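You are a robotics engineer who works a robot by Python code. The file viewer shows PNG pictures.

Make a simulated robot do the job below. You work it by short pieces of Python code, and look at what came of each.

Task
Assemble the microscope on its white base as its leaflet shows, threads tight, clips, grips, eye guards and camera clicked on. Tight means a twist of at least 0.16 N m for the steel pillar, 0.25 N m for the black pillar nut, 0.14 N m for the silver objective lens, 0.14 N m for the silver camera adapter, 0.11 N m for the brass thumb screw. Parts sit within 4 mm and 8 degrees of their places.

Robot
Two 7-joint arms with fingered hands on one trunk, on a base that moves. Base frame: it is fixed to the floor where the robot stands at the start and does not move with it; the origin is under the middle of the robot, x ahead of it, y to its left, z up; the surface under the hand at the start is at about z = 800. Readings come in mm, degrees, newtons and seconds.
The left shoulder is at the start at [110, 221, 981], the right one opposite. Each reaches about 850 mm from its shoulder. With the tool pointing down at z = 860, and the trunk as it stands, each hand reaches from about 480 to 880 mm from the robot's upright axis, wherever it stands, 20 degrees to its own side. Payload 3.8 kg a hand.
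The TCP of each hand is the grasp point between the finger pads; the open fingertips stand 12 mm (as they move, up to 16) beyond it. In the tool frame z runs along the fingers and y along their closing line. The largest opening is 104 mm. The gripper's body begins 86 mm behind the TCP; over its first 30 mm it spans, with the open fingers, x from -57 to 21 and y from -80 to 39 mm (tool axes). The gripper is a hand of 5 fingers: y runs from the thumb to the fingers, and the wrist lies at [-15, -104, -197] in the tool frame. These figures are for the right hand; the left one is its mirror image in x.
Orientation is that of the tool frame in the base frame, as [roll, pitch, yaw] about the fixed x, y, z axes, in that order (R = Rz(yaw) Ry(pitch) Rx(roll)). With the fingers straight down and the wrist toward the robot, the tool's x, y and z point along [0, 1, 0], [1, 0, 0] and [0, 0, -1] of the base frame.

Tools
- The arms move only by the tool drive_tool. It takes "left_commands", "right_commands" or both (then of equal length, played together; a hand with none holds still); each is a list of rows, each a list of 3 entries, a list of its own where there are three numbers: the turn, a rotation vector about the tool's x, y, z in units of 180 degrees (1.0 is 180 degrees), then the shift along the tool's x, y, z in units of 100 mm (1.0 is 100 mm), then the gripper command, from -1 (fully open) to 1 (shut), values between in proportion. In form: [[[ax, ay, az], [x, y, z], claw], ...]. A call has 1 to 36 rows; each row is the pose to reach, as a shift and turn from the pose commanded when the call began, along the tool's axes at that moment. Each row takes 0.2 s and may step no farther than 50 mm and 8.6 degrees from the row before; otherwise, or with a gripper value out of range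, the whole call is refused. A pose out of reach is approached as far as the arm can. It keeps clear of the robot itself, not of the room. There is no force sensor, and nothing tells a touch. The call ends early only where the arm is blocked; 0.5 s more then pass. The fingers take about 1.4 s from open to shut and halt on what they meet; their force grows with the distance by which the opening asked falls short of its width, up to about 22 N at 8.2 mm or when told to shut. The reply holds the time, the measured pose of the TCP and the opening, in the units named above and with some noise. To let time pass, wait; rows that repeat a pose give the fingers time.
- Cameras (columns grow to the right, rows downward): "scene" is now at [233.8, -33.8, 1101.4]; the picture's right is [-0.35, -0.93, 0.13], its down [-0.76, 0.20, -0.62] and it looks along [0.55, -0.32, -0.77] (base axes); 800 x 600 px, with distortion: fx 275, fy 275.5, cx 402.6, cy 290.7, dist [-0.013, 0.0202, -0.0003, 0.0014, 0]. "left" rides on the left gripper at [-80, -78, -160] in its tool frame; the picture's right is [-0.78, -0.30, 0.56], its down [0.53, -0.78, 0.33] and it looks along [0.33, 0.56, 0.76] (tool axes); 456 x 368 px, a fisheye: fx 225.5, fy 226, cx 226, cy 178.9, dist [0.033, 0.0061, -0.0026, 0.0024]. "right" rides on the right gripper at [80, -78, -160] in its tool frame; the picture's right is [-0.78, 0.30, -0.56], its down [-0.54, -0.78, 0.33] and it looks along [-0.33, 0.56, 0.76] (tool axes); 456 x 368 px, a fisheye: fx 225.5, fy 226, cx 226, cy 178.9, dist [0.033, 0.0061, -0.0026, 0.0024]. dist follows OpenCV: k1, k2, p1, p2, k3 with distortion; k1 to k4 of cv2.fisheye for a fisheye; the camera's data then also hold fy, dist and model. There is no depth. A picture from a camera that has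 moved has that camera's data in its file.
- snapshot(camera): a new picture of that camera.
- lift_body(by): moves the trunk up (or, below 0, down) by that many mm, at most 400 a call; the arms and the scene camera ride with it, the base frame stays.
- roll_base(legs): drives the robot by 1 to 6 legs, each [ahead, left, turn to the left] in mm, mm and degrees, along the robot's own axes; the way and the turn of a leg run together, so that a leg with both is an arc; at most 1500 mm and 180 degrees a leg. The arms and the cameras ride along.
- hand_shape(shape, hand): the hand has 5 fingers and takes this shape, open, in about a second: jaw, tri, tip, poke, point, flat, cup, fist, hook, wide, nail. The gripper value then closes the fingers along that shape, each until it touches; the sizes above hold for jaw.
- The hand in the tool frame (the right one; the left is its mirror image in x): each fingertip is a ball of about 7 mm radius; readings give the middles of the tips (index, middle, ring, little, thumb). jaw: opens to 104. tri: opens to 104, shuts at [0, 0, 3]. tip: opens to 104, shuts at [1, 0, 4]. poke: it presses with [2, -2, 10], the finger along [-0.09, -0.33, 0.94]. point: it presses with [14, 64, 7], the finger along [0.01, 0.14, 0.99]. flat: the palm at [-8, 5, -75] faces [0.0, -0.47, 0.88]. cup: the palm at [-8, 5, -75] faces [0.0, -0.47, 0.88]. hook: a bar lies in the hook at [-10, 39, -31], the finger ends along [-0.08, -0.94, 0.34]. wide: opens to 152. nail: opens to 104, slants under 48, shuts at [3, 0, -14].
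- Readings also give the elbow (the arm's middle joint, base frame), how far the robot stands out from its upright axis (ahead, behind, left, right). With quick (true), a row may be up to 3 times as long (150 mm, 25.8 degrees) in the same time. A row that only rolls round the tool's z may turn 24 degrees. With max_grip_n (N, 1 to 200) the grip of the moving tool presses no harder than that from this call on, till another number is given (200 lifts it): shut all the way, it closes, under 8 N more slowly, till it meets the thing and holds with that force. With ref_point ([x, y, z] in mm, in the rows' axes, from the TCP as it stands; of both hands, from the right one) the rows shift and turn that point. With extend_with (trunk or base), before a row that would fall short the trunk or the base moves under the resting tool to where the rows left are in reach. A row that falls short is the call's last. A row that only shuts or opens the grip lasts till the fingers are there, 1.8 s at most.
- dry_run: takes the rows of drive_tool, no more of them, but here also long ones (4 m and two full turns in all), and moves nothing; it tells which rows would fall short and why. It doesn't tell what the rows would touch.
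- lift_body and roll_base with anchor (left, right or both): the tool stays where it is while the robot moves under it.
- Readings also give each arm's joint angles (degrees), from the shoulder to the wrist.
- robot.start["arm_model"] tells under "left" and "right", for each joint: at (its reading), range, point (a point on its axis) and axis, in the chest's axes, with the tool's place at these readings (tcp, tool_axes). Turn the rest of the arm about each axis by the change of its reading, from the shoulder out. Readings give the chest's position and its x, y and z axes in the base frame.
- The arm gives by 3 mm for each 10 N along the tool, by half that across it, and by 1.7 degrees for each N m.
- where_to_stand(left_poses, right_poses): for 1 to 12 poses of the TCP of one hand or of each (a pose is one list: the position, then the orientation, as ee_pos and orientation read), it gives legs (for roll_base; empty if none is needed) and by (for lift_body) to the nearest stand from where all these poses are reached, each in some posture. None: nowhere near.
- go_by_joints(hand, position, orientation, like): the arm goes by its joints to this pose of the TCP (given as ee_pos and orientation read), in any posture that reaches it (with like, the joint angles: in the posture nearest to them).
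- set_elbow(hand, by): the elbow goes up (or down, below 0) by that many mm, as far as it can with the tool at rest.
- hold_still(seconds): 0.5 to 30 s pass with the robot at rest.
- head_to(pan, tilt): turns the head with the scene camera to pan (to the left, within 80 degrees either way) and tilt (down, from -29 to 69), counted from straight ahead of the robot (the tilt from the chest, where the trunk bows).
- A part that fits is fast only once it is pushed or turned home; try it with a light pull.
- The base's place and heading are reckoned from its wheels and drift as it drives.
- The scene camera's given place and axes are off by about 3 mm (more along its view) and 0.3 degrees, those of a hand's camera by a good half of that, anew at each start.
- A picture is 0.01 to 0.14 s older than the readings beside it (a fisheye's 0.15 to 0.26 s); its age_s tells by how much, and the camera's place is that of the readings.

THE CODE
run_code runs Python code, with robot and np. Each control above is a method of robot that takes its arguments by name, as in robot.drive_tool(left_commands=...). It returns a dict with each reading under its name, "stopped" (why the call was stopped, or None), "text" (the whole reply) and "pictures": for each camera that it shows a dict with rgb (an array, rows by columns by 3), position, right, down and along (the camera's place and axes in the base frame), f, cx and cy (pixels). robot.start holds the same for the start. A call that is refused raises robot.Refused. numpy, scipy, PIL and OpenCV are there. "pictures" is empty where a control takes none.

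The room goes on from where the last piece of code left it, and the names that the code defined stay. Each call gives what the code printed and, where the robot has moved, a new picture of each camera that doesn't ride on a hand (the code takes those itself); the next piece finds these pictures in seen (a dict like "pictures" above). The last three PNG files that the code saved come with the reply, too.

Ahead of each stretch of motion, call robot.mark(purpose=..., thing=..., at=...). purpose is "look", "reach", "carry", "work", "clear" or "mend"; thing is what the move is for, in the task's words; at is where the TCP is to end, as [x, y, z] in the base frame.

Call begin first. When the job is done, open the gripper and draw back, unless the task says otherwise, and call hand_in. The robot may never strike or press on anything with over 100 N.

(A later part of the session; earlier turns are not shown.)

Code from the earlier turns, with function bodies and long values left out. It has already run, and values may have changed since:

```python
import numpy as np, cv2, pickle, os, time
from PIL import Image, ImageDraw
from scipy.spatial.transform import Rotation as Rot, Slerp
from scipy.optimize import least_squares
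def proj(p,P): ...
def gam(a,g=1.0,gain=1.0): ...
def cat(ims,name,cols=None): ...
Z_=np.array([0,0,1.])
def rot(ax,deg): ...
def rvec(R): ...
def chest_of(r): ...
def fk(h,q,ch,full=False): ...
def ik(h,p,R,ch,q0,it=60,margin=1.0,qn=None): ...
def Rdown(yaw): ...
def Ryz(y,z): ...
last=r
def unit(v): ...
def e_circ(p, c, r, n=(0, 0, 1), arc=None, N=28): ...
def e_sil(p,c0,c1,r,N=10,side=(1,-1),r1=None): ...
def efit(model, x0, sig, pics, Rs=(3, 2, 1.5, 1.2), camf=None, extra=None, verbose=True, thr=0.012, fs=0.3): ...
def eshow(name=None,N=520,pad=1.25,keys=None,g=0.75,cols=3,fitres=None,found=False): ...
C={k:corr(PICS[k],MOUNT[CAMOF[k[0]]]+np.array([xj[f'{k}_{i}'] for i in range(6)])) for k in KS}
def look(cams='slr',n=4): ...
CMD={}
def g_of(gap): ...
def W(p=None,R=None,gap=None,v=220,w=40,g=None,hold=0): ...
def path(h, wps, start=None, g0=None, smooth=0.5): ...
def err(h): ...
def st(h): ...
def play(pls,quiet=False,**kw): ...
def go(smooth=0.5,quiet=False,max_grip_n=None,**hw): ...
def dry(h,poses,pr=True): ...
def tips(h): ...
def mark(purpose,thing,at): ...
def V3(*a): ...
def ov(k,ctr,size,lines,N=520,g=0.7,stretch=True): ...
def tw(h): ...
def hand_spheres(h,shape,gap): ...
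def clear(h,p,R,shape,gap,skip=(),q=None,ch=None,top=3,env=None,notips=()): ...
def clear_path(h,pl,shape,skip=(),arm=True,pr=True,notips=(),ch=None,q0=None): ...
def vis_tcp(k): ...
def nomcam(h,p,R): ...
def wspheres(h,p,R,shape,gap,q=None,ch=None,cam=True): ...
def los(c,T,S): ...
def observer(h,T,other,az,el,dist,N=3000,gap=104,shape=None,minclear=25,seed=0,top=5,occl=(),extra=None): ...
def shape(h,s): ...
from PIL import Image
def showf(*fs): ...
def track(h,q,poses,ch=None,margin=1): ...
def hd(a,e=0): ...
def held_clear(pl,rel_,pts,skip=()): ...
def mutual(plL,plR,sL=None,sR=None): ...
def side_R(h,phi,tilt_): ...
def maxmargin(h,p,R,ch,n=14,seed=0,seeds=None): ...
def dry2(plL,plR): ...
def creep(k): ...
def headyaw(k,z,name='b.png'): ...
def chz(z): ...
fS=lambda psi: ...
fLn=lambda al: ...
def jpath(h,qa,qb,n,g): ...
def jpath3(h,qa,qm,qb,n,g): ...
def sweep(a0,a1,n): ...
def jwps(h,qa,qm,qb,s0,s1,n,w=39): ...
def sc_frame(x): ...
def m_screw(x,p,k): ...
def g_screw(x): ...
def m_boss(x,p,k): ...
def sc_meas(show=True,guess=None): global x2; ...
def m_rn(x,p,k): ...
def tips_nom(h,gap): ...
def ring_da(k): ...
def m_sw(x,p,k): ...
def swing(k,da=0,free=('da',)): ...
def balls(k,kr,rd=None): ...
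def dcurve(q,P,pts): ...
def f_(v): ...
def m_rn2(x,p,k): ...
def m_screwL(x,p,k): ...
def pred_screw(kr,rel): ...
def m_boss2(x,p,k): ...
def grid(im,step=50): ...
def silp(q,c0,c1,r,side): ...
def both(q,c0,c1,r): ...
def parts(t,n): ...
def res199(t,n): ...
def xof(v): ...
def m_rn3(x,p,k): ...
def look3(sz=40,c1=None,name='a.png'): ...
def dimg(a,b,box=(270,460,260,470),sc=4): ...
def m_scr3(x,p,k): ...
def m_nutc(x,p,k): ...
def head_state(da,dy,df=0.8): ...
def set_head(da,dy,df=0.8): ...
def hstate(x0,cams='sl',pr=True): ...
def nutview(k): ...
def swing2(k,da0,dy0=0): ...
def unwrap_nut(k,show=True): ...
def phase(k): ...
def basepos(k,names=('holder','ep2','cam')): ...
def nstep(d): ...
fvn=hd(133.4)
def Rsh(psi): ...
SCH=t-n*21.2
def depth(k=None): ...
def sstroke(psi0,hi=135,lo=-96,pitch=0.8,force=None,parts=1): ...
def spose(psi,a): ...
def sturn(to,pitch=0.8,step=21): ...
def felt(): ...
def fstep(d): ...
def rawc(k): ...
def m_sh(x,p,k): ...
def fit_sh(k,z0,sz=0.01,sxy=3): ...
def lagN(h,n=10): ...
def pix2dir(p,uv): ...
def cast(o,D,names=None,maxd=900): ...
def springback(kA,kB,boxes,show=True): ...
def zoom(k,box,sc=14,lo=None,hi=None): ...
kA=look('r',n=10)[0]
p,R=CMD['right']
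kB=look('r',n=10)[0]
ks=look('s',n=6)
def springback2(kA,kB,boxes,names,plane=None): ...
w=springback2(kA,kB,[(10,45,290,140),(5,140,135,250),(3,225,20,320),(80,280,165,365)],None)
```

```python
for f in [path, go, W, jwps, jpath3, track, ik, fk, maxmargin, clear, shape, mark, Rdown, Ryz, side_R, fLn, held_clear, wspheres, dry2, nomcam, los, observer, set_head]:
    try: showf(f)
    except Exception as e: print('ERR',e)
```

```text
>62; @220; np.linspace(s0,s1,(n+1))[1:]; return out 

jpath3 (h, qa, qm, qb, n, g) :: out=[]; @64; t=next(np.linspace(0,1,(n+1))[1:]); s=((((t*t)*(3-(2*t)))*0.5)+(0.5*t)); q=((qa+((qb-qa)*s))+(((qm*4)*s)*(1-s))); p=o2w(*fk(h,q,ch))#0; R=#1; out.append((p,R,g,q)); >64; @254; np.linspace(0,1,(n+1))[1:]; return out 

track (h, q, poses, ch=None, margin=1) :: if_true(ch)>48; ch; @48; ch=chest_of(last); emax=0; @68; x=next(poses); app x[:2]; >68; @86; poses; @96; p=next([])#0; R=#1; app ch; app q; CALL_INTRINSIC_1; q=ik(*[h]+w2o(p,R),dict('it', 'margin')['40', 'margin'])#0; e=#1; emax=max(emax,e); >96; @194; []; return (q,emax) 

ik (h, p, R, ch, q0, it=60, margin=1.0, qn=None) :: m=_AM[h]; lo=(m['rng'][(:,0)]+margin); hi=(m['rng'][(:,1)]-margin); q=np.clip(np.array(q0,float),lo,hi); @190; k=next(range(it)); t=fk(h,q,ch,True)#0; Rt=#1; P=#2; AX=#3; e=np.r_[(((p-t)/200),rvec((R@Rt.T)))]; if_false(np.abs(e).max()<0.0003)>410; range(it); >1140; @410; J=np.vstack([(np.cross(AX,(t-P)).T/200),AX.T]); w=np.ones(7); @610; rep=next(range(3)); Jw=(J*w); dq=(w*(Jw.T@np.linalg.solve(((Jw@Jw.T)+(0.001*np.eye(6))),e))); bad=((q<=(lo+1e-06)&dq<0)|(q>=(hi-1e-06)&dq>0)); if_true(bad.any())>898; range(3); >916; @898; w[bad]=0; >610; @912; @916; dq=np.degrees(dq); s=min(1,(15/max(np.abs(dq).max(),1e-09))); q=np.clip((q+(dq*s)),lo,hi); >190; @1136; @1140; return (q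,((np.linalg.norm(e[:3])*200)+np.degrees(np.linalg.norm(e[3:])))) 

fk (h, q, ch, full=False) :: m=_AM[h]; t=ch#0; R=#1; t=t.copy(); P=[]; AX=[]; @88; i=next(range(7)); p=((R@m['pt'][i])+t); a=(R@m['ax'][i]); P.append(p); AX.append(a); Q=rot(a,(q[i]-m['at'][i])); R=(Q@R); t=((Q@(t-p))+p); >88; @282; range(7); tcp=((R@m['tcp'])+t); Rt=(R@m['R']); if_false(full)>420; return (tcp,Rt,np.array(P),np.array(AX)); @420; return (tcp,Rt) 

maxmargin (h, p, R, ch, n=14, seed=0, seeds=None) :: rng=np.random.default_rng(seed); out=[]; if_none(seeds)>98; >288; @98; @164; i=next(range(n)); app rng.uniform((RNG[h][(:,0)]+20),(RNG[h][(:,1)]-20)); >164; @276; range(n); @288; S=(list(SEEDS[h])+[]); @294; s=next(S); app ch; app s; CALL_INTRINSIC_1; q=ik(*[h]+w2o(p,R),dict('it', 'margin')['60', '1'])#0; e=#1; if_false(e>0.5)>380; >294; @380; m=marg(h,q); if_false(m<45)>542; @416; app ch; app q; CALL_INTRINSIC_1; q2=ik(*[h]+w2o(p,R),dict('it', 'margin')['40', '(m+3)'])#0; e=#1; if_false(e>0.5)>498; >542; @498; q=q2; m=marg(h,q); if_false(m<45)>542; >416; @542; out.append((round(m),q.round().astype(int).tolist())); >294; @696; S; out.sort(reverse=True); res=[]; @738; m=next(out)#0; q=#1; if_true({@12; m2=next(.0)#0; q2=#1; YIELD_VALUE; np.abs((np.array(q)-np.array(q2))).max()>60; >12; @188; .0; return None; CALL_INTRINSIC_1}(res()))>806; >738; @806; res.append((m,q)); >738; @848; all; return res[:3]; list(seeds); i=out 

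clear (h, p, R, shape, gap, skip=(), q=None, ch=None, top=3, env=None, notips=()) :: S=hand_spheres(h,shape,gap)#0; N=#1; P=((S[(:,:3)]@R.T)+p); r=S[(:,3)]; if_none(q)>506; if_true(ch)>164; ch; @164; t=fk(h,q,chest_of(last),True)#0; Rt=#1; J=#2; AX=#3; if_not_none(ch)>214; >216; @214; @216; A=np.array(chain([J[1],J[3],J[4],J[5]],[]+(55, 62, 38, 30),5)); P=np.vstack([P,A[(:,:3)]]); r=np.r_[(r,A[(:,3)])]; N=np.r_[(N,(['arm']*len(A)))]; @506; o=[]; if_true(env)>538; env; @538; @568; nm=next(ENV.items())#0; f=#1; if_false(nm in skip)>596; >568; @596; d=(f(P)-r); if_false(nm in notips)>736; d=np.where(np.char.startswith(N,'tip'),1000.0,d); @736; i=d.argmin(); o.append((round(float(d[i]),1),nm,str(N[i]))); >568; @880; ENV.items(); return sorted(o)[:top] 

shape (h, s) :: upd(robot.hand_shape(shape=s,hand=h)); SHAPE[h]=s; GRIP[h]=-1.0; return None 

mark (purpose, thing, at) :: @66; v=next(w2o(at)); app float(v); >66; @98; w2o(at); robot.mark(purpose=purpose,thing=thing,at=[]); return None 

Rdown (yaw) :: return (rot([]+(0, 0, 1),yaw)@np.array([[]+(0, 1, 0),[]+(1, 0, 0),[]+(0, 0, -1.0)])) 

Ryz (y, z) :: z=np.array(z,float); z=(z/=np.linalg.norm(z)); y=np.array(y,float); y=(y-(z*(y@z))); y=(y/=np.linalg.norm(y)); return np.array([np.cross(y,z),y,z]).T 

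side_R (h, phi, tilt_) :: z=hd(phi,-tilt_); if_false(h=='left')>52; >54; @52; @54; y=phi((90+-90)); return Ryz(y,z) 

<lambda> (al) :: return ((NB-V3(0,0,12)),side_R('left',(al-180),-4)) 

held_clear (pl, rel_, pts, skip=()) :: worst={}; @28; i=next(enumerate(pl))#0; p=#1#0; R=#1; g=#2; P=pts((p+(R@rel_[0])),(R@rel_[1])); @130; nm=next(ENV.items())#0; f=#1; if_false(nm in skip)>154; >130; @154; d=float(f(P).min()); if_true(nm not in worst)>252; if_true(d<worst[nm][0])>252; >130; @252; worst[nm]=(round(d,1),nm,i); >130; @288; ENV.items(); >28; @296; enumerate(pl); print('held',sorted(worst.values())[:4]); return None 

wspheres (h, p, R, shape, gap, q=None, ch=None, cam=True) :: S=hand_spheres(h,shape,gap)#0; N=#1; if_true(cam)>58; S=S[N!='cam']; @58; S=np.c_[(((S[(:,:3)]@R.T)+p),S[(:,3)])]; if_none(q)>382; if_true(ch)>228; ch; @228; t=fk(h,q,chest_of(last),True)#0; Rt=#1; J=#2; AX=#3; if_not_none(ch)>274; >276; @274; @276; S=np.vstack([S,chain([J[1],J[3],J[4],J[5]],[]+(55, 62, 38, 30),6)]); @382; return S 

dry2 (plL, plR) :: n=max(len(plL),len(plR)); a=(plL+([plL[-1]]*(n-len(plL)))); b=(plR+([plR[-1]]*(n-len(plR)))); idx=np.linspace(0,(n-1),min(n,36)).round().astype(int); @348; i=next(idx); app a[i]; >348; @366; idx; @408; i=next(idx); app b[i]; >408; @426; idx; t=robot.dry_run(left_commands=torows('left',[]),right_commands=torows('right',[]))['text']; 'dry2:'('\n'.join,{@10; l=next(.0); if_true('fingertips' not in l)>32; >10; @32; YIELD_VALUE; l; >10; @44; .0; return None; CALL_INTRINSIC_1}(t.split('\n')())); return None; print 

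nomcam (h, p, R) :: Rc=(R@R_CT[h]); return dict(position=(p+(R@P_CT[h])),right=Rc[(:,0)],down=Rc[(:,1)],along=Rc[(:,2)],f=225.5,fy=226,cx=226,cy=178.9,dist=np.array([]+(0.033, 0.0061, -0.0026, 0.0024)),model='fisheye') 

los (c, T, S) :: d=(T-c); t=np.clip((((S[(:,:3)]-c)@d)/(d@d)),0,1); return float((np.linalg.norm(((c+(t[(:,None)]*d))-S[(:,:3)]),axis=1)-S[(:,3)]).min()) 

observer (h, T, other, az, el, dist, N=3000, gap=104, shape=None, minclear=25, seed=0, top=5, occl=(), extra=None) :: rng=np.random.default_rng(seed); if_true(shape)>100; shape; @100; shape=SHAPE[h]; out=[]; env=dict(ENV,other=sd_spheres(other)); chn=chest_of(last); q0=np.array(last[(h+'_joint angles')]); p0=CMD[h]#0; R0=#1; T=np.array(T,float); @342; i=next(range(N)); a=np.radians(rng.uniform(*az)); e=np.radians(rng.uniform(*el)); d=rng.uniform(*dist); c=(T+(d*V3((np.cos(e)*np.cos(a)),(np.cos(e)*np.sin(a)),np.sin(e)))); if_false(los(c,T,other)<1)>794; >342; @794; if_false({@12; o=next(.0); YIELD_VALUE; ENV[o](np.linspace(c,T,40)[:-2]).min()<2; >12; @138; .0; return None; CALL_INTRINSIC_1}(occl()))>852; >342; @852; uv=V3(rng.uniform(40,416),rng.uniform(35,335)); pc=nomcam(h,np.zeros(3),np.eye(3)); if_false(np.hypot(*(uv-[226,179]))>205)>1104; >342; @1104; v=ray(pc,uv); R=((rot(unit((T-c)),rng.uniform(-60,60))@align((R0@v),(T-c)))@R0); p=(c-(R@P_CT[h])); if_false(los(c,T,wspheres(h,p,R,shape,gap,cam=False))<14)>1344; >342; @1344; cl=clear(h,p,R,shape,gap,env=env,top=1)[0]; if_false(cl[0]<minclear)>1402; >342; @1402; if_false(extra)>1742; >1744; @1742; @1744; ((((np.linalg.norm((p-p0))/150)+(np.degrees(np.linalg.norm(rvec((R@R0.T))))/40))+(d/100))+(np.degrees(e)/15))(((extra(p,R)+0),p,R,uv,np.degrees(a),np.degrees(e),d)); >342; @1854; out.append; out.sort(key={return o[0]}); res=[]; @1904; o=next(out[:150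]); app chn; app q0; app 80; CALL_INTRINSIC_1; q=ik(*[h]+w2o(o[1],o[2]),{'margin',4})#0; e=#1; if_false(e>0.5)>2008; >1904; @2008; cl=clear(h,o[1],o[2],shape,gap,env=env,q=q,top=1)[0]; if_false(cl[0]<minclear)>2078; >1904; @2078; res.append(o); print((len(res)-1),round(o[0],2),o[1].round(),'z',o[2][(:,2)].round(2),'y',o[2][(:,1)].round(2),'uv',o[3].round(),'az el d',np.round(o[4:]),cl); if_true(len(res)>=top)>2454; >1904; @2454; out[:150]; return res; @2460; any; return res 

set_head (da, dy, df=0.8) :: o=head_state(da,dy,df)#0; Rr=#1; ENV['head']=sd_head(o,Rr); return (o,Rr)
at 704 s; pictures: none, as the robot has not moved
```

```python
for f in [path, go, W, jwps, hand_spheres]:
    try: showf(f)
    except Exception as e: print('ERR',e)
```

```text
path (h, wps, start=None, g0=None, smooth=0.5) :: if_true(start)>36; start; @36; p=CMD[h]#0; R=#1; if_not_none(g0)>66; >68; @66; @68; g=g0; T=[0]; Ps=[p]; Rs=[R]; Gs=[g]; @92; w=next(wps); if_not_none(w['p'])>116; >124; @116; @124; p2=w['p']; if_not_none(w['R'])>140; >148; @140; @148; R2=w['R']; if_not_none(w['g'])>164; >172; @164; @172; g2=w['g']; dt=max((np.linalg.norm((p2-p))/w['v']),(np.degrees(np.linalg.norm(rvec((R2@R.T))))/w['w']),(abs((g2-g))*0.7),0.001); T.append((T[-1]+dt)); Ps.append(p2); Rs.append(R2); Gs.append(g2); if_false(w['hold'])>776; T.append((T[-1]+w['hold'])); Ps.append(p2); Rs.append(R2); Gs.append(g2); @776; g=g2; R=R2; p=p2; >92; @790; g; T=np.array(T); Ps=np.array(Ps); sl=Slerp(T,Rot.from_matrix(np.array(Rs))); tot=(T[-1]+smooth); n=max(1,int(np.ceil(((tot/0.2)-1e-06)))); out=[]; @1120; i=next(range(1,(n+1))); tt=np.clip((((i*tot)/n)-np.linspace(0,smooth,9)),0,T[-1]); @1300; k=next(range(3)); app np.interp(tt,T,Ps[(:,k)]).mean(); >1300; @1396; range(3); pp=np.array([]); out.append((pp,sl(tt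).mean().as_matrix(),float(np.interp(tt,T,Gs).mean()))); >1120; @1612; range(1,(n+1)); out[-1]=(p,R,g); return out; p; k=wps 

go (smooth=0.5, quiet=False, max_grip_n=None, **hw) :: if_not_none(max_grip_n)>12; >28; @12; @28; kw=dict(max_grip_n=max_grip_n); @84; h=next(hw.items())#0; w=#1; MAP_ADD; >84; @120; path(h,w,smooth=smooth); w={}; h=hw.items(); return h(*(h),{'quiet',quiet}+kw); play; h={} 

W (p=None, R=None, gap=None, v=220, w=40, g=None, hold=0) :: if_not_none(p)>22; >72; @22; @72; if_none(g)>82; >112; @82; if_not_none(gap)>92; >112; @92; @112; return R(p=g,R=None,g=g_of(gap),v=v,w=w,hold=hold) 

jwps (h, qa, qm, qb, s0, s1, n, w=39) :: out=[]; @62; s=next(np.linspace(s0,s1,(n+1))[1:]); q=((qa+((qb-qa)*s))+(((qm*4)*s)*(1-s))); p=o2w(*fk(h,q,ch))#0; R=#1; out.append(W(p,R,w=w)); >62; @220; np.linspace(s0,s1,(n+1))[1:]; return out 

hand_spheres (h, shape, gap) :: f=((gap-16)/88.0); L={return ((np.array(a,float)*(1-f))+(np.array(b,float)*f))}; hy=((gap/2)+7); S=[]; N=[]; add={S.extend(o); N.extend(([nm]*len(o))); return None}; xi=dict('tip', 'nail', 'tri')['1', '1', '8.7'].get(shape,6); add('index',chain([(13, 28, -77),L(((xi+2),28,-30),((xi+2),43,-32)),L((xi,25,-9),(xi,54,-12))],[]+(10, 9.5, 8.5))); add('tipI',chain([L((xi,25,-9),(xi,54,-12)),(xi,hy,3.5)],[8.5,7],2)[1:]); add('thumb',chain([(5, -30, -92),L((3, -33, -52),(2, -44, -47)),L((1, -26, -18),(0, -55, -14))],[]+(15, 12, 9.5))); add('tipT',chain([L((1, -26, -18),(0, -55, -14)),(0,(-hy-1),2.5)],[9.5,7],2)[1:]); if_false(shape in ('tip', 'nail'))>530; add('middle',chain([]+((-8, 29, -80), (-9, 22, -36), (-9, -2, -38), (-9, -8, -55)),[]+(10, 9.5, 8.5, 7))); >722; @530; if_false(shape=='tri')>546; >548; @546; @548; xm=-11; add('middle',chain([(-8, 29, -80),L((-9, 43, -35),(-9, 60, -39)),L((xm,29,-9),(xm,63,-12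))],[]+(10, 9.5, 8.5))); add('tipM',chain([L((xm,29,-9),(xm,63,-12)),(xm,hy,4)],[8.5,7],2)[1:]); @722; if_false(shape in ('jaw', 'wide'))>912; add('ring',chain([(-29, 26, -78),L((-29, 40, -35),(-29, 58, -40)),L((-28, 28, -11),(-28, 62, -15)),(-28,(hy+1),0)],[]+(10, 9.5, 8.5, 7))); add('little',chain([(-48, 21, -73),L((-46, 32, -42),(-46, 45, -48)),(-43,(hy+1),(-12-(7*f)))],[]+(10, 9, 7))); >1004; @912; add('ring',chain([]+((-29, 26, -78), (-28, 22, -34), (-26, -2, -38), (-25, -7, -55)),[]+(10, 9.5, 8.5, 7))); add('little',chain([]+((-48, 21, -73), (-43, 16, -36), (-39, -4, -42), (-36, -9, -57)),[]+(10, 9, 8, 7))); @1004; @1008; x0=next(((10, 2), (-6, -9), (-24, -20), (-44, -32)))#0; x1=#1; add('palm',chain([(x0,18,-84),((((x0+x1)/2)-1),-16,-100),(x1,-48,-119)],[]+(14, 15, 16),3)); >1008; @1106; ((10, 2), (-6, -9), (-24, -20), (-44, -32)); add('wrist',chain([(-15, -61, -139),(-15, -80, -165)],[33,35],2)); add('wrist',[np.array([]+(-15, -104, -197, 40.0))]); add('cam',(chain([(15, -85, -160),(70, -88, -172)],[8,7],3)+[np.array([]+(84, -86, -172, 26.0))])); S=np.array(S,float); if_false(h=='left')>1416; S[(:,0)]=(S[(:,0)]*=-1); @1416; return (S,np.array(N))
at 704 s; pictures: none, as the robot has not moved
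```

```python
x,im=fit_sh(kB,4.5); print({a:round(float(b),2) for a,b in x.items()}); im.resize((500,500)).save('/tmp/a.png')
pv,Rv=vis_tcp(kB); S0=pv+Rv@V3(x['x'],x['y'],x['z']); print(S0, CMD['right'][0], pv)
o,Rr=set_head(-1.8,-0.3); print(o)
def Rb(b):
    b=np.radians(b); return Ryz(-np.cos(b)*fvn+np.sin(b)*Z_,-np.cos(b)*Z_-np.sin(b)*fvn)
ch=chest_of(last)
for b in (40,30,20,10,0,-10,-20,-30):
    R=Rb(b); p=S0-R@V3(0.5,0,3.5)
    mm=maxmargin('right',p,R,ch,n=6)
    print(b,clear('right',p,R,'tip',17,skip=('tscrew','tboss'),top=3),mm[:2])
print(last['stands out'])
```

```text
{'x': 0.63, 'y': -0.35, 'z': 4.5}
[606.93  66.99 965.65] [604.43  63.44 964.78] [603.25  64.33 966.07]
[657.27 116.14 933.13]
40 [(-2.5, 'head', 'palm'), (12.5, 'arm', 'tipT'), (41.3, 'gripR', 'index')] [(16, [23, -7, -96, 80, -53, -97, 97]), (16, [22, -7, -96, 80, 127, 96, -84])]
30 [(-2.4, 'head', 'palm'), (12.5, 'arm', 'tipT'), (37.6, 'gripR', 'index')] [(17, [26, -6, -94, 86, -41, -97, 93]), (14, [33, -7, -100, 86, 147, 101, -82])]
20 [(-2.4, 'head', 'palm'), (12.6, 'arm', 'tipT'), (34.5, 'gripR', 'index')] [(17, [29, -6, -90, 89, -29, -97, 90]), (16, [25, -6, -88, 89, 148, 96, -93])]
10 [(-2.3, 'head', 'palm'), (12.6, 'arm', 'tipT'), (31.8, 'gripR', 'index')] [(17, [31, -5, -86, 91, -16, -98, 87]), (13, [19, -7, -77, 91, 151, 94, -103])]
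0 [(-2.3, 'head', 'palm'), (12.6, 'arm', 'tipI'), (28.0, 'gripR', 'index')] [(17, [57, -6, -100, 91, 21, -95, 105]), (14, [67, -9, -108, 91, -148, 90, -67])]
-10 [(-1.9, 'head', 'palm'), (12.4, 'arm', 'tipI'), (23.3, 'gripR', 'index')] [(18, [60, -5, -97, 88, 33, -90, 101]), (17, [59, -5, -97, 88, -147, 90, -79])]
-20 [(0.4, 'head', 'palm'), (12.3, 'arm', 'tipI'), (17.8, 'gripR', 'index')] [(18, [68, -5, -101, 84, 51, -82, 99]), (17, [72, -6, -105, 84, -124, 79, -78])]
-30 [(2.5, 'head', 'thumb'), (12.1, 'gripR', 'index'), (12.2, 'arm', 'tipI')] [(17, [51, -6, -81, 77, 43, -91, 82]), (16, [76, -7, -107, 77, -108, 73, -86])]
[438.0, 389.0, 537.0, 356.0]
at 704 s; pictures: a.png
```

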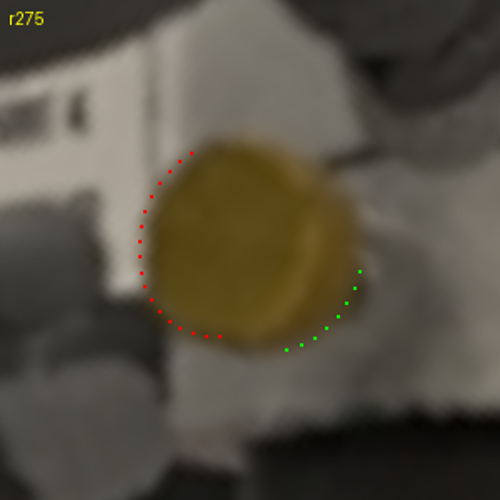

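```python
S0=V3(o[0],o[1],965.3)-73.5*hd(43.0); print(S0, SCH)
svs=hd(43.0); fvs=hd(133.0)
def Rb(b,lean=13):
    R0=Ryz(-fvs,-np.cos(np.radians(lean))*Z_+np.sin(np.radians(lean))*svs)
    return rot(svs,-b)@R0
for b in (25,15,5,-5,-15,-25):
    R=Rb(b); p=S0-R@V3(0.5,0,3.5)
    mm=maxmargin('right',p,R,ch,n=3,seeds=[[57,-6,-100,91,21,-95,105]])
    print(b,clear('right',p,R,'tip',17,skip=('tscrew','tboss'),top=3),mm[:1])
p,R=CMD['right']
R1=Rb(15); p1=S0-R1@V3(0.5,0,3.5)
print(np.degrees(np.linalg.norm(rvec(R1@R.T))))
pre=p1-R1[:,2]*26
for via in [(45,0),(55,20),(60,40)]:
    Rm_=Rot.from_rotvec(rvec(R1@R.T)*0.5).as_matrix()@R
    wps=[W(p-R[:,2]*22,R,gap=40,v=120),W(S0-svs*via[0]+Z_*via[1],Rm_,w=40),W(pre,R1,w=40)]
    pl=path('right',wps)
    print(via,len(pl)); clear_path('right',pl,'tri'); dry('right',pl); mutual([(CMD['left'][0],CMD['left'][1],-1)],pl)
```

```text
[603.52  66.02 965.3 ] [604.82  65.91 964.79]
25 [(14.9, 'arm', 'tipI'), (20.1, 'head', 'index'), (41.2, 'gripR', 'index')] [(17, [56, -4, -117, 97, -8, -98, 125])]
15 [(14.8, 'arm', 'tipI'), (20.2, 'head', 'index'), (38.7, 'gripR', 'index')] [(22, [56, -1, -110, 100, 1, -93, 121])]
5 [(14.7, 'arm', 'tipI'), (20.4, 'head', 'index'), (36.9, 'gripR', 'index')] [(25, [56, 2, -104, 100, 10, -88, 116])]
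-5 [(14.7, 'arm', 'tipI'), (20.5, 'head', 'index'), (34.9, 'gripR', 'index')] [(27, [55, 4, -97, 99, 19, -84, 110])]
-15 [(14.6, 'arm', 'tipI'), (22.0, 'head', 'palm'), (32.4, 'gripR', 'index')] [(28, [53, 5, -92, 96, 30, -82, 104])]
-25 [(14.6, 'arm', 'tipI'), (22.4, 'head', 'thumb'), (30.0, 'gripR', 'index')] [(28, [52, 5, -86, 92, 40, -80, 97])]
171.94327085681843
(45, 0) 25
right clear [(6.8, 'tscrew', 'tipM', 0), (17.0, 'tboss', 'tipM', 0), (18.4, 'head', 'index', 24), (20.8, 'arm', 'tipM', 0), (39.7, 'gripR', 'tipT', 0)] ik 0.0 rows 25
right dry: every row is in reach
mutual (30.1, 0, (np.int64(21), np.int64(32)))
(55, 20) 25
right clear [(6.8, 'tscrew', 'tipM', 0), (17.0, 'tboss', 'tipM', 0), (18.4, 'head', 'index', 24), (20.8, 'arm', 'tipM', 0), (39.7, 'gripR', 'tipT', 0)] ik 0.0 rows 25
right dry: every row is in reach
mutual (30.1, 0, (np.int64(21), np.int64(32)))
(60, 40) 25
right clear [(6.8, 'tscrew', 'tipM', 0), (17.0, 'tboss', 'tipM', 0), (18.4, 'head', 'index', 24), (20.8, 'arm', 'tipM', 0), (39.7, 'gripR', 'tipT', 0)] ik 0.0 rows 25
right dry: every row is in reach
mutual (30.1, 0, (np.int64(21), np.int64(32)))
at 704 s; pictures: scene
```

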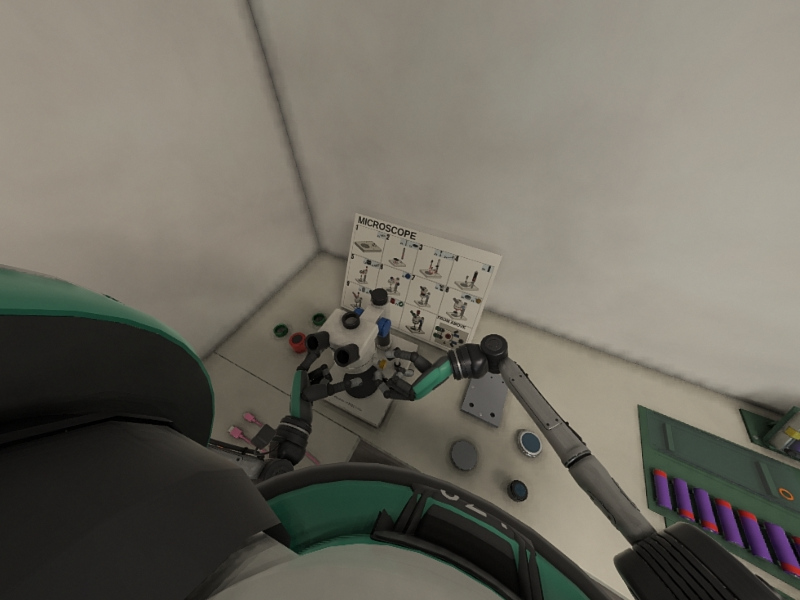

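```python
pre=p1-R1[:,2]*30
for s in ('tri','tip'):
    for g in (40,70,104): print(s,g,clear('right',pre,R1,s,g,top=3))
Rm_=Rot.from_rotvec(rvec(R1@R.T)*0.5).as_matrix()@R
wps=[W(p-R[:,2]*22,R,gap=40,v=120),W(S0-svs*50+Z_*15,Rm_,w=41),W(pre,R1,w=41,g=-1,hold=0.1)]
pl=path('right',wps); clear_path('right',pl,'tri')
q=np.array(last['right_joint angles'])
for i in range(0,len(pl),3):
    q,e=track('right',q,pl[max(0,i-2):i+1]); print(i,q.round(),round(e,2),pl[i][1][:,2].round(2))
print(max(np.degrees(np.linalg.norm(rvec(b[1]@a[1].T))) for a,b in zip(pl[:-1],pl[1:])))
```

```text
tri 40 [(19.0, 'head', 'index'), (23.7, 'tscrew', 'tipM'), (30.3, 'tboss', 'tipI')]
tri 70 [(18.9, 'head', 'index'), (34.2, 'gripR', 'tipI'), (34.7, 'tscrew', 'tipM')]
tri 104 [(19.1, 'head', 'index'), (28.6, 'gripR', 'tipI'), (44.4, 'arm', 'tipI')]
tip 40 [(23.6, 'tscrew', 'tipI'), (26.5, 'head', 'index'), (32.8, 'tboss', 'tipI')]
tip 70 [(26.6, 'head', 'index'), (34.7, 'tscrew', 'tipI'), (39.6, 'gripR', 'tipI')]
tip 104 [(26.7, 'head', 'index'), (34.8, 'gripR', 'tipI'), (49.2, 'tscrew', 'tipI')]
right clear [(6.8, 'tscrew', 'tipM', 0), (17.0, 'tboss', 'tipM', 0), (19.1, 'head', 'index', 24), (20.8, 'arm', 'tipM', 0), (28.6, 'gripR', 'tipI', 24)] ik 0.0 rows 25
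0 [ 24.   8. -50.  68. 100. -77. 151.] 0.0 [ 0.73  0.69 -0.  ]
3 [ 28.  11. -53.  72.  95. -81. 148.] 0.0 [ 0.62  0.78 -0.07]
6 [ 35.  13. -60.  78.  84. -84. 143.] 0.0 [ 0.43  0.87 -0.24]
9 [ 42.  13. -67.  86.  73. -86. 139.] 0.0 [ 0.27  0.85 -0.45]
12 [ 48.  13. -76.  94.  59. -88. 136.] 0.0 [ 0.16  0.73 -0.66]
15 [ 54.  10. -86. 100.  45. -90. 134.] 0.0 [ 0.12  0.54 -0.83]
18 [ 59.   5. -97. 104.  31. -93. 132.] 0.0 [ 0.16  0.3  -0.94]
21 [  65.   -1. -109.  105.   16.  -95.  129.] 0.0 [ 0.27  0.06 -0.96]
24 [  67.   -3. -115.  105.   11.  -96.  128.] 0.0 [ 0.34 -0.03 -0.94]
8.162397500939463
at 704 s; pictures: none, as the robot has not moved
```

```python
mark('reach','brass thumb screw',p1)
play({'right':pl})
shape('right','tip')
ks=look('lrs',n=6); print(ks); print(tips('right'))
cat([Image.fromarray(gam(C[k]['rgb'],0.7)).resize((912,736),Image.BICUBIC) for k in ks[:2]],'/tmp/e.png')
```

```text
r t 709.8 p [591.03  67.48 996.89] z [0.33, -0.028, -0.943] yaw -46.9 err [-0.88  0.78  0.17] [0.14 0.37 0.07] gap 101.6 q [62, -2, -112, 105, 7, -96, 124] elb [323, -159, 1230]
['l277', 'r277', 's277']
[[ -0.3  58.4   2.4]
 [ -9.3  -3.3 -45.2]
 [-25.   -7.2 -55.5]
 [-35.8  -8.  -62.4]
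 [ -0.1 -59.1   1.9]]
at 713 s; pictures: scene, e.png
```

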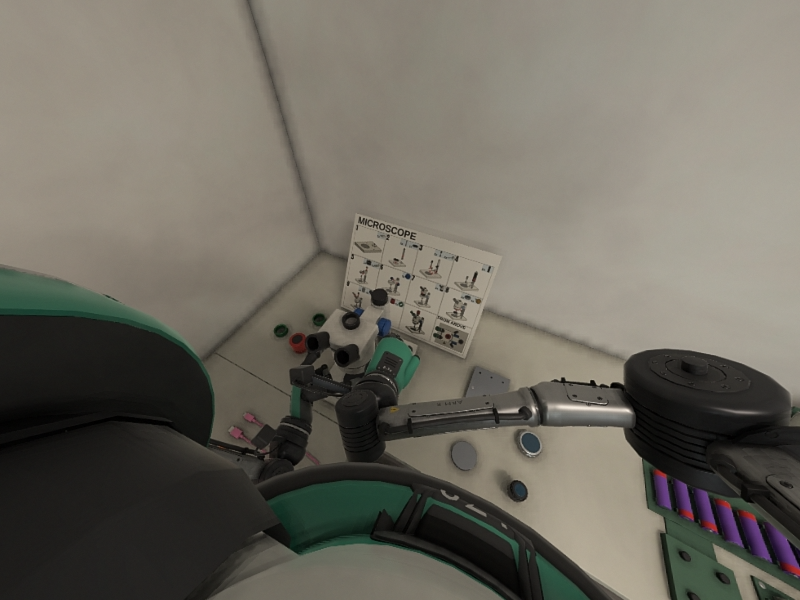

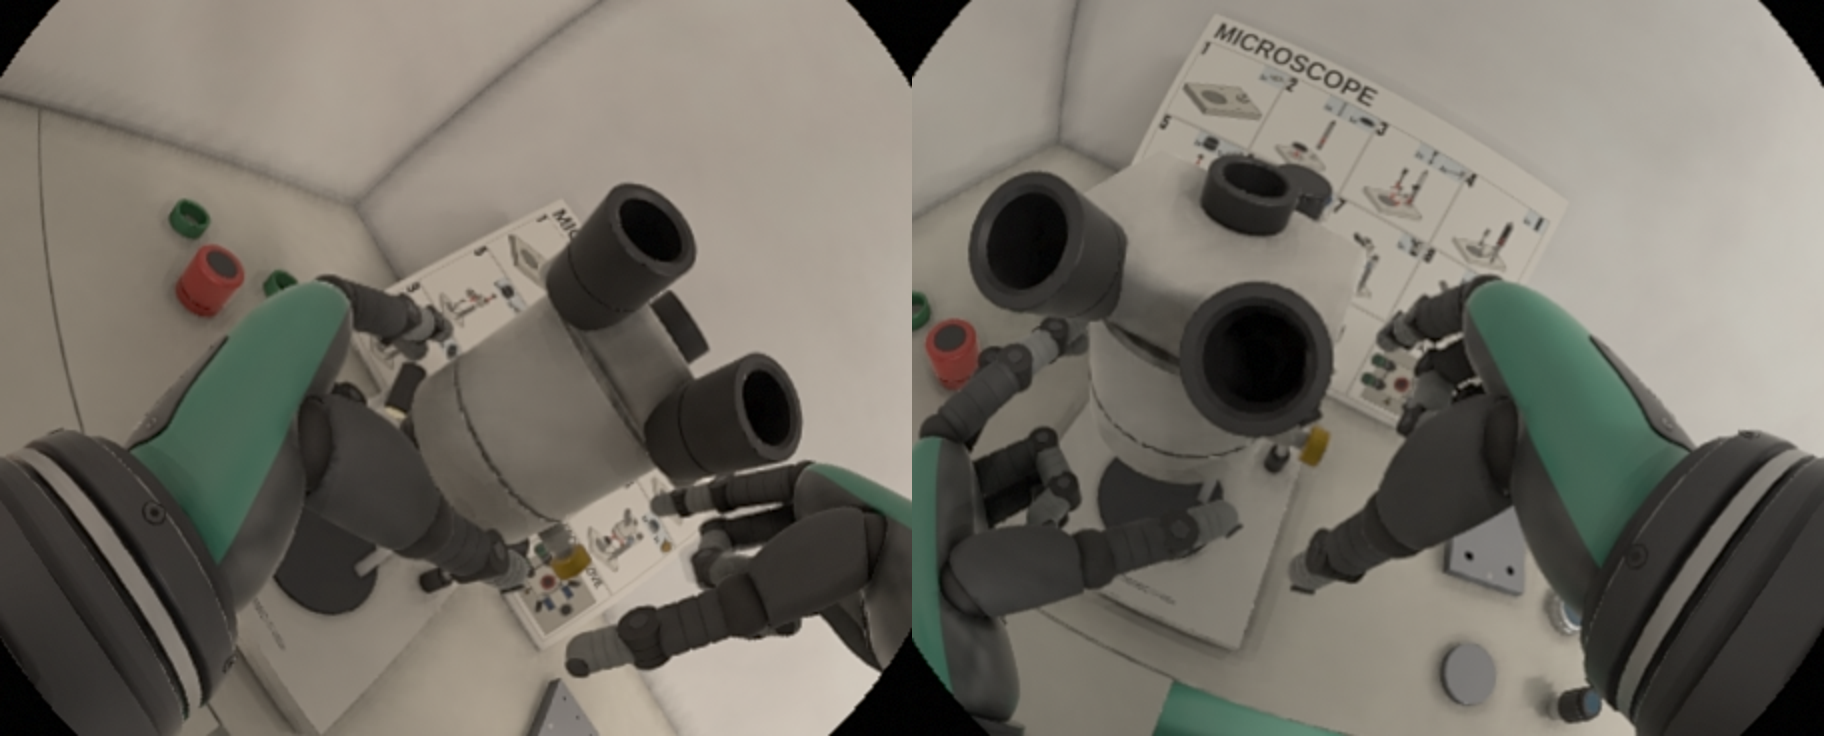

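```python
def m_sh2(x,p,k):
    c=S0+x['u']*svs+x['v']*fvs+x['w']*Z_
    c0=c-svs*10.35/2; c1=c+svs*10.35/2
    return [e_circ(p,c0,8.98,-svs,arc='near',N=20),e_circ(p,c1,8.98,svs,arc=(95,140),N=6),e_circ(p,c1,8.98,svs,arc=(220,265),N=6),e_sil(p,c0+svs,c1-svs,8.98,N=5)]
x=efit(m_sh2,dict(u=0,v=0,w=0),dict(u=3,v=3,w=0.7),{'r277':C['r277']})
eshow('/tmp/a.png',pad=2.5)
pv,Rv=vis_tcp('r277'); Sv=S0+x['u']*svs+x['v']*fvs+x['w']*Z_
print(Rv.T@(Sv-pv), pv-CMD['right'][0])
```

```text
u=3.34±0.19 v=-0.25±0.49 w=0.05±0.68
   {'r277': (21, 26, 0.17)}
[ 2.91  1.44 36.53] [-0.81  1.37  2.09]
at 713 s; pictures: a.png
```

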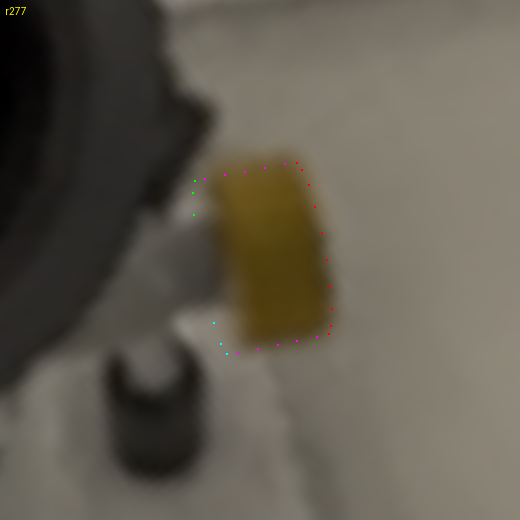

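```python
p,R=CMD['right']
pg=p+R@V3(1.3,1.3,32.3)
pl=path('right',[W(pg,R,gap=30,v=60,hold=0.4)])
clear_path('right',pl,'tip')
play({'right':pl})
ks=look('lr',n=8); print(ks); print(tips('right')[[0,4]])
cat([zoom(ks[0],(250,245,330,325),sc=9,hi=170),zoom(ks[1],(180,185,260,265),sc=9,hi=170)],'/tmp/a.png',2)
```

```text
right clear [(6.1, 'tscrew', 'tipT', 7), (13.6, 'tboss', 'tipT', 7), (17.2, 'arm', 'tipT', 7), (18.5, 'head', 'index', 7), (31.9, 'gripR', 'tipI', 3)] ik 0.1 rows 10
r t 717.2 p [602.93  67.44 966.59] z [0.333, -0.029, -0.943] yaw -47.0 err [-1.58  1.74 -0.35] [ 0.15  0.23 -0.05] gap 26.3 q [57, -2, -111, 99, 2, -92, 122] elb [320, -146, 1210]
['l278', 'r278']
[[  0.   22.8   6. ]
 [  0.6 -23.    2.6]]
at 717 s; pictures: scene, a.png
```

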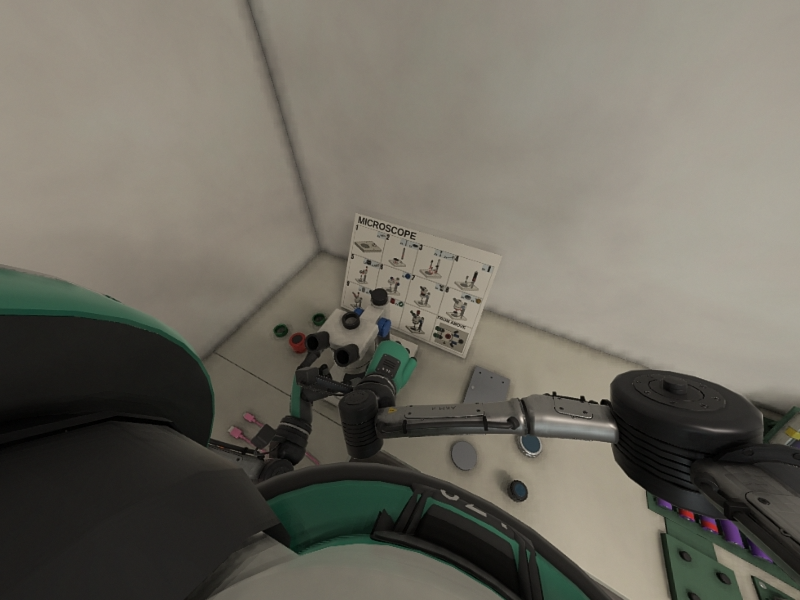

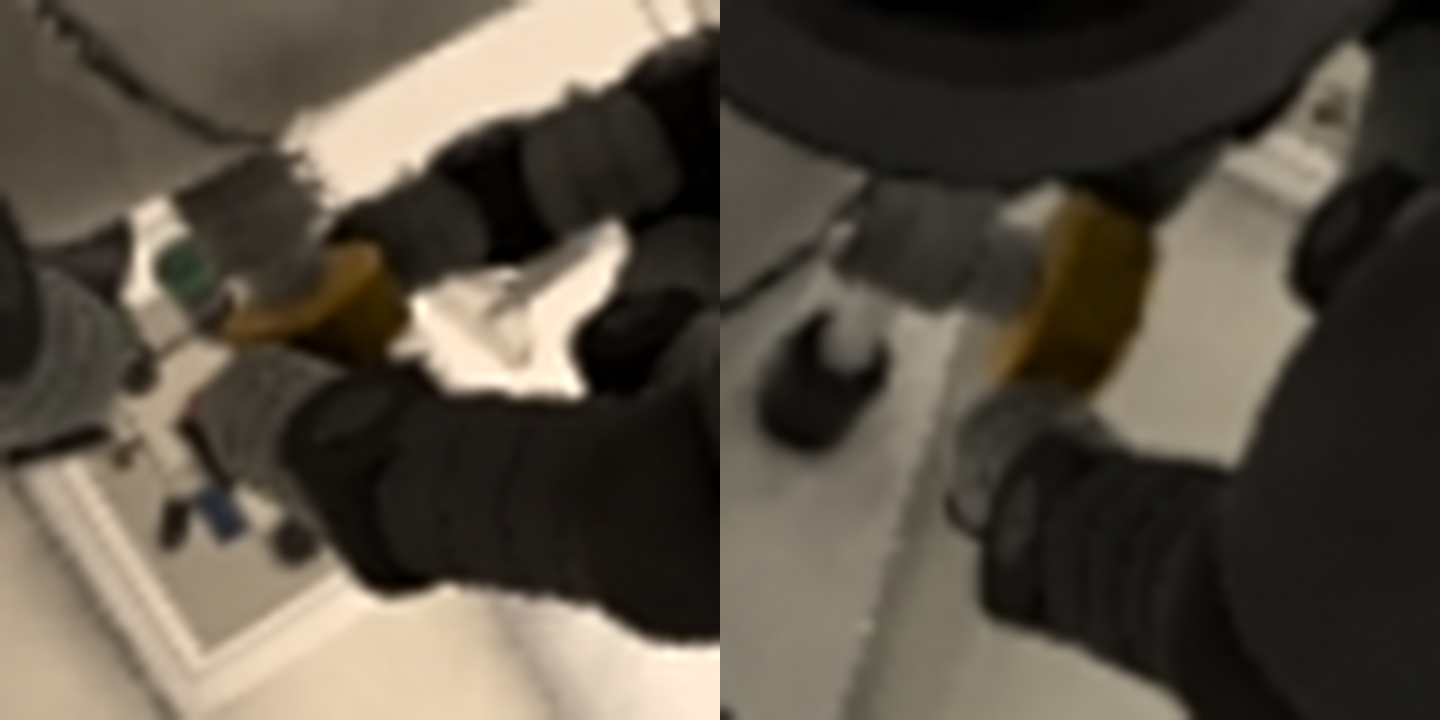

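```python
def m_sh3(x,p,k):
    c=S0+x['u']*svs+x['v']*fvs+x['w']*Z_
    c0=c-svs*10.0/2; c1=c+svs*10.0/2
    return [e_circ(p,c0,8.98,-svs,arc=(-60,60),N=20),e_circ(p,c1,8.98,svs,arc=(115,245),N=12)]
x=efit(m_sh3,dict(u=2.4,v=0,w=0),dict(u=3,v=1.5,w=0.7),{'r278':C['r278']})
im=eshow(None,pad=2.8)[0]
pv,Rv=vis_tcp('r278'); Sv=S0+x['u']*svs+x['v']*fvs+x['w']*Z_
print(Rv.T@(Sv-pv), pv-CMD['right'][0])
T=tips('right')[[0,4]]@Rv.T+pv
def ball(k,c,r=7):
    return e_circ(C[k],c,r,unit(C[k]['position']-c+1e-3*Z_) if False else unit(unit(C[k]['position']-c)+V3(1e-3,0,0)))[0]
L=lambda k:[ball(k,T[0]),ball(k,T[1]),e_circ(C[k],Sv-svs*5,8.98,svs)[0],e_circ(C[k],Sv+svs*5,8.98,svs)[0]]
cat([im,ov('r278',Sv,70,L('r278')),ov('l278',Sv,70,L('l278'))],'/tmp/a.png',3)
```

```text
u=3.06±0.23 v=-0.55±0.72 w=-0.05±0.66
   {'r278': (12, 16, 0.18)}
[ 1.69 -0.46  2.94] [-0.19  0.56  0.83]
at 717 s; pictures: a.png
```

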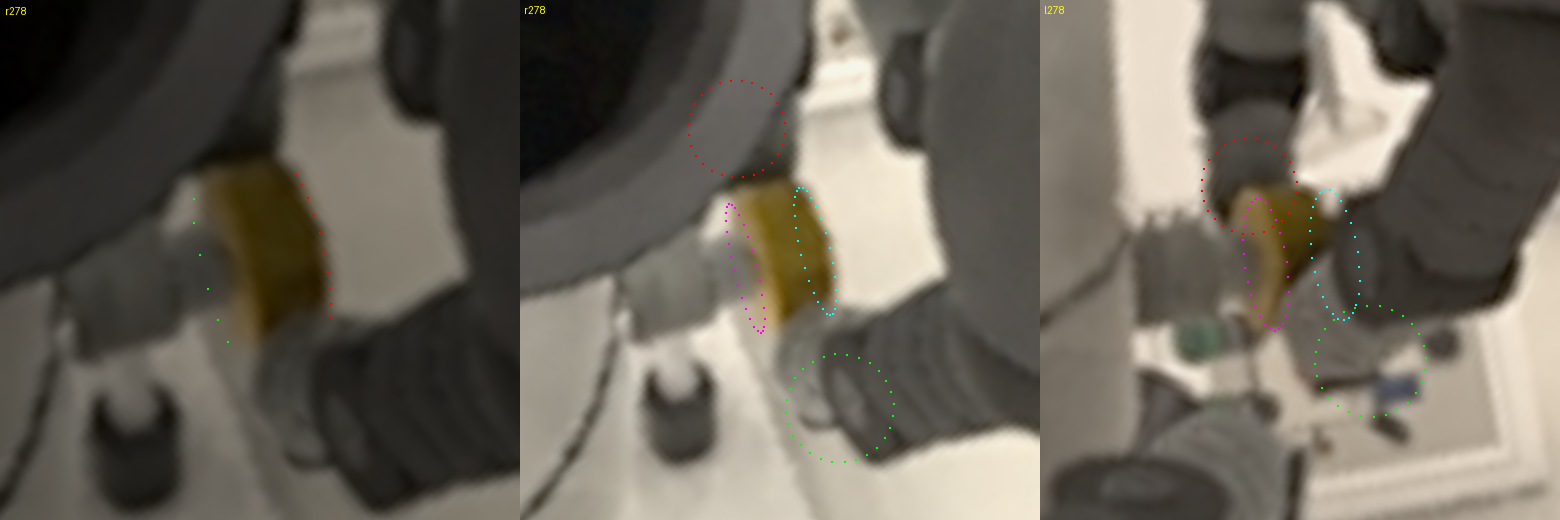

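```python
p,R=CMD['right']
p=p+R@V3(0.7,-0.3,-0.3)
cS=p+R@V3(0.5,0,3.3)
def twist_rows(p,R,c,ax,deg,n,g=1.0):
    return [(c+rot(ax,deg*i/n)@(p-c),rot(ax,deg*i/n)@R,g) for i in range(1,n+1)]
rows=twist_rows(p,R,cS,svs,25,5)
clear_path('right',[(a,b,g_of(16)) for a,b,c in rows],'tip',skip=('tscrew','tboss')); dry('right',rows)
mark('work','brass thumb screw',rows[-1][0])
play({'right':[(p,R,g_of(30)),(p,R,1.0),(p,R,1.0)]},quiet=True); print(last['right_finger_gap'],tips('right')[[0,4]].tolist())
k0=look('l',n=8)[0]
play({'right':rows+rows[-1:]*3}); print(last['right_finger_gap'],tips('right')[[0,4]].tolist())
kA=look('r',n=10)[0]; k1=look('l',n=8)[0]
cat([zoom(k0,(250,245,330,325),sc=7,hi=170),zoom(k1,(250,245,330,325),sc=7,hi=170),zoom(kA,(180,185,260,265),sc=7,hi=170)],'/tmp/f.png',3)
```

```text
right clear [(12.9, 'arm', 'tipI', 0), (17.9, 'head', 'index', 0), (30.9, 'gripR', 'index', 4), (57.4, 'lampR', 'index', 4), (81.8, 'nut', 'index', 4)] ik 0.0 rows 5
right dry: every row is in reach
12.6 [[1.2, 14.9, 4.5], [0.8, -13.0, 2.8]]
r t 721.2 p [607.23  66.07 968.39] z [0.057, 0.274, -0.96] yaw -47.1 err [1.64 0.63 1.04] [-0.21 -0.44 -0.1 ] gap 12.0 q [55, 4, -96, 98, 25, -82, 108] elb [299, -169, 1206]
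12.0 [[0.1, 13.0, 4.4], [-0.1, -14.7, 2.6]]
at 721 s; pictures: scene, f.png
```

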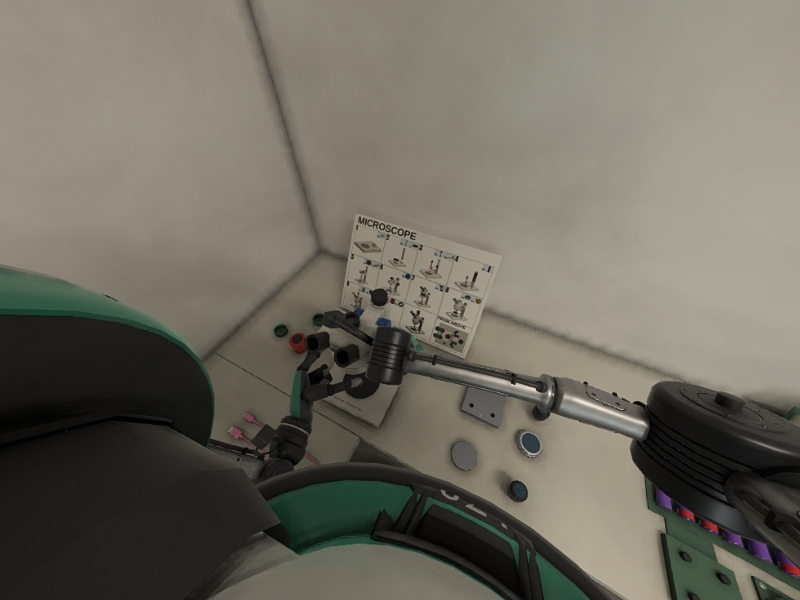

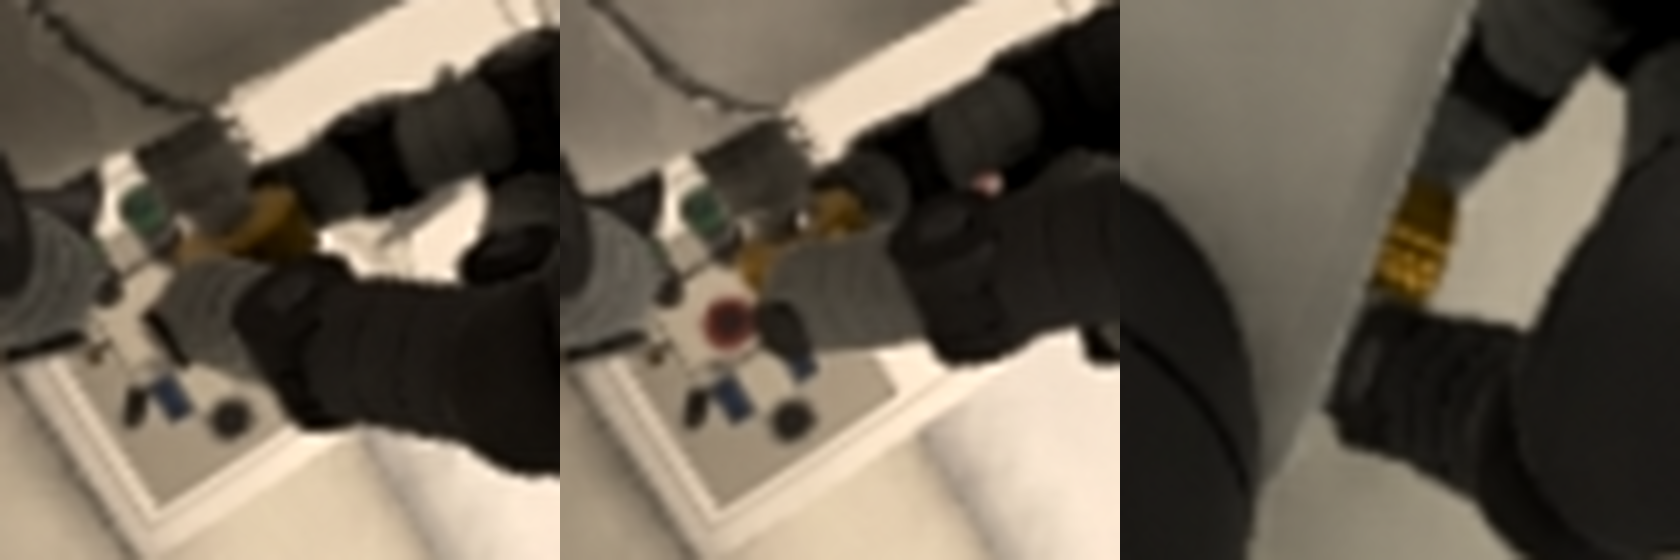

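```python
p,R=CMD['right']
rows=twist_rows(p,R,cS,svs,7,2)
play({'right':rows+rows[-1:]*3}); print(last['right_finger_gap'],tips('right')[[0,4]].tolist())
kA2=look('r',n=10)[0]
cat([zoom(kA,(205,205,240,240),sc=18,hi=170),zoom(kA2,(205,205,240,240),sc=18,hi=170)],'/tmp/g.png',2)
```

```text
r t 722.3 p [607.24  64.27 969.19] z [-0.024, 0.357, -0.934] yaw -47.1 err [ 1.4  -0.9   1.93] [-0.27 -0.32 -0.12] gap 12.1 q [54, 4, -92, 95, 32, -81, 104] elb [299, -168, 1206]
12.1 [[1.2, 12.9, 2.6], [-0.1, -14.7, 2.6]]
at 722 s; pictures: scene, g.png
```

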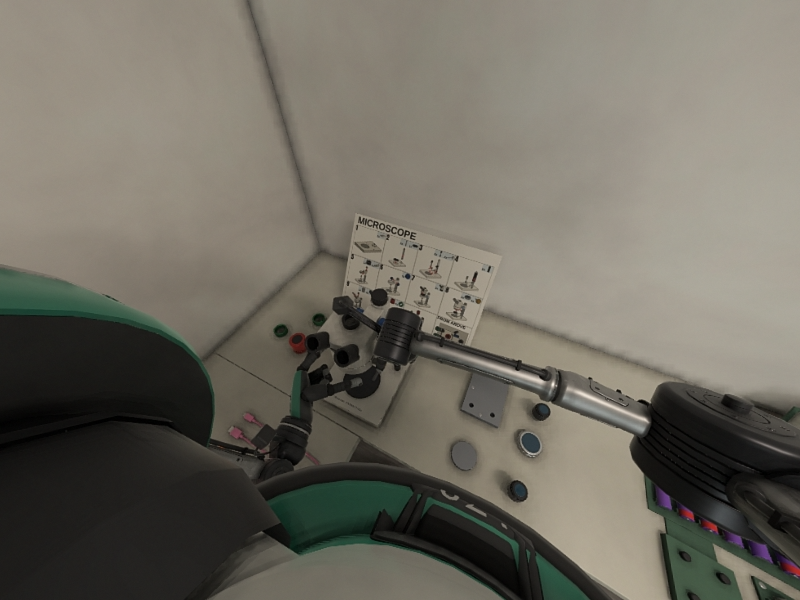

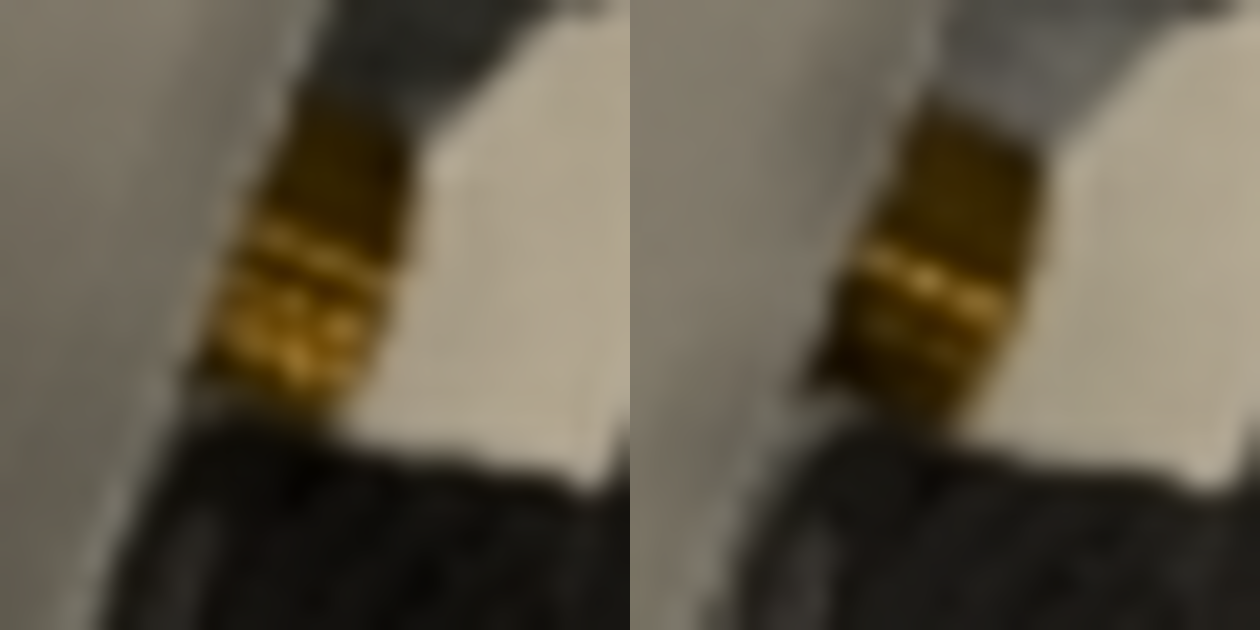

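```python
p,R=CMD['right']
e0=err('right')
mark('clear','brass thumb screw',p-R[:,2]*40)
play({'right':[(p,R,g_of(34))]*2})
e1=err('right'); print('reading springback',(e1[1]-e0[1])@svs)
kB=look('r',n=10)[0]
cat([Image.fromarray(gam(C[k]['rgb'],0.7)).resize((912,736),Image.BICUBIC) for k in (kA2,kB)],'/tmp/h.png')
```

```text
r t 724.2 p [605.54  65.26 967.99] z [-0.03, 0.36, -0.932] yaw -47.2 err [-0.31  0.09  0.73] [-0.09  0.08 -0.14] gap 34.2 q [54, 4, -92, 95, 33, -81, 103] elb [299, -168, 1206]
reading springback 0.4033099114263189
at 724 s; pictures: scene, h.png
```

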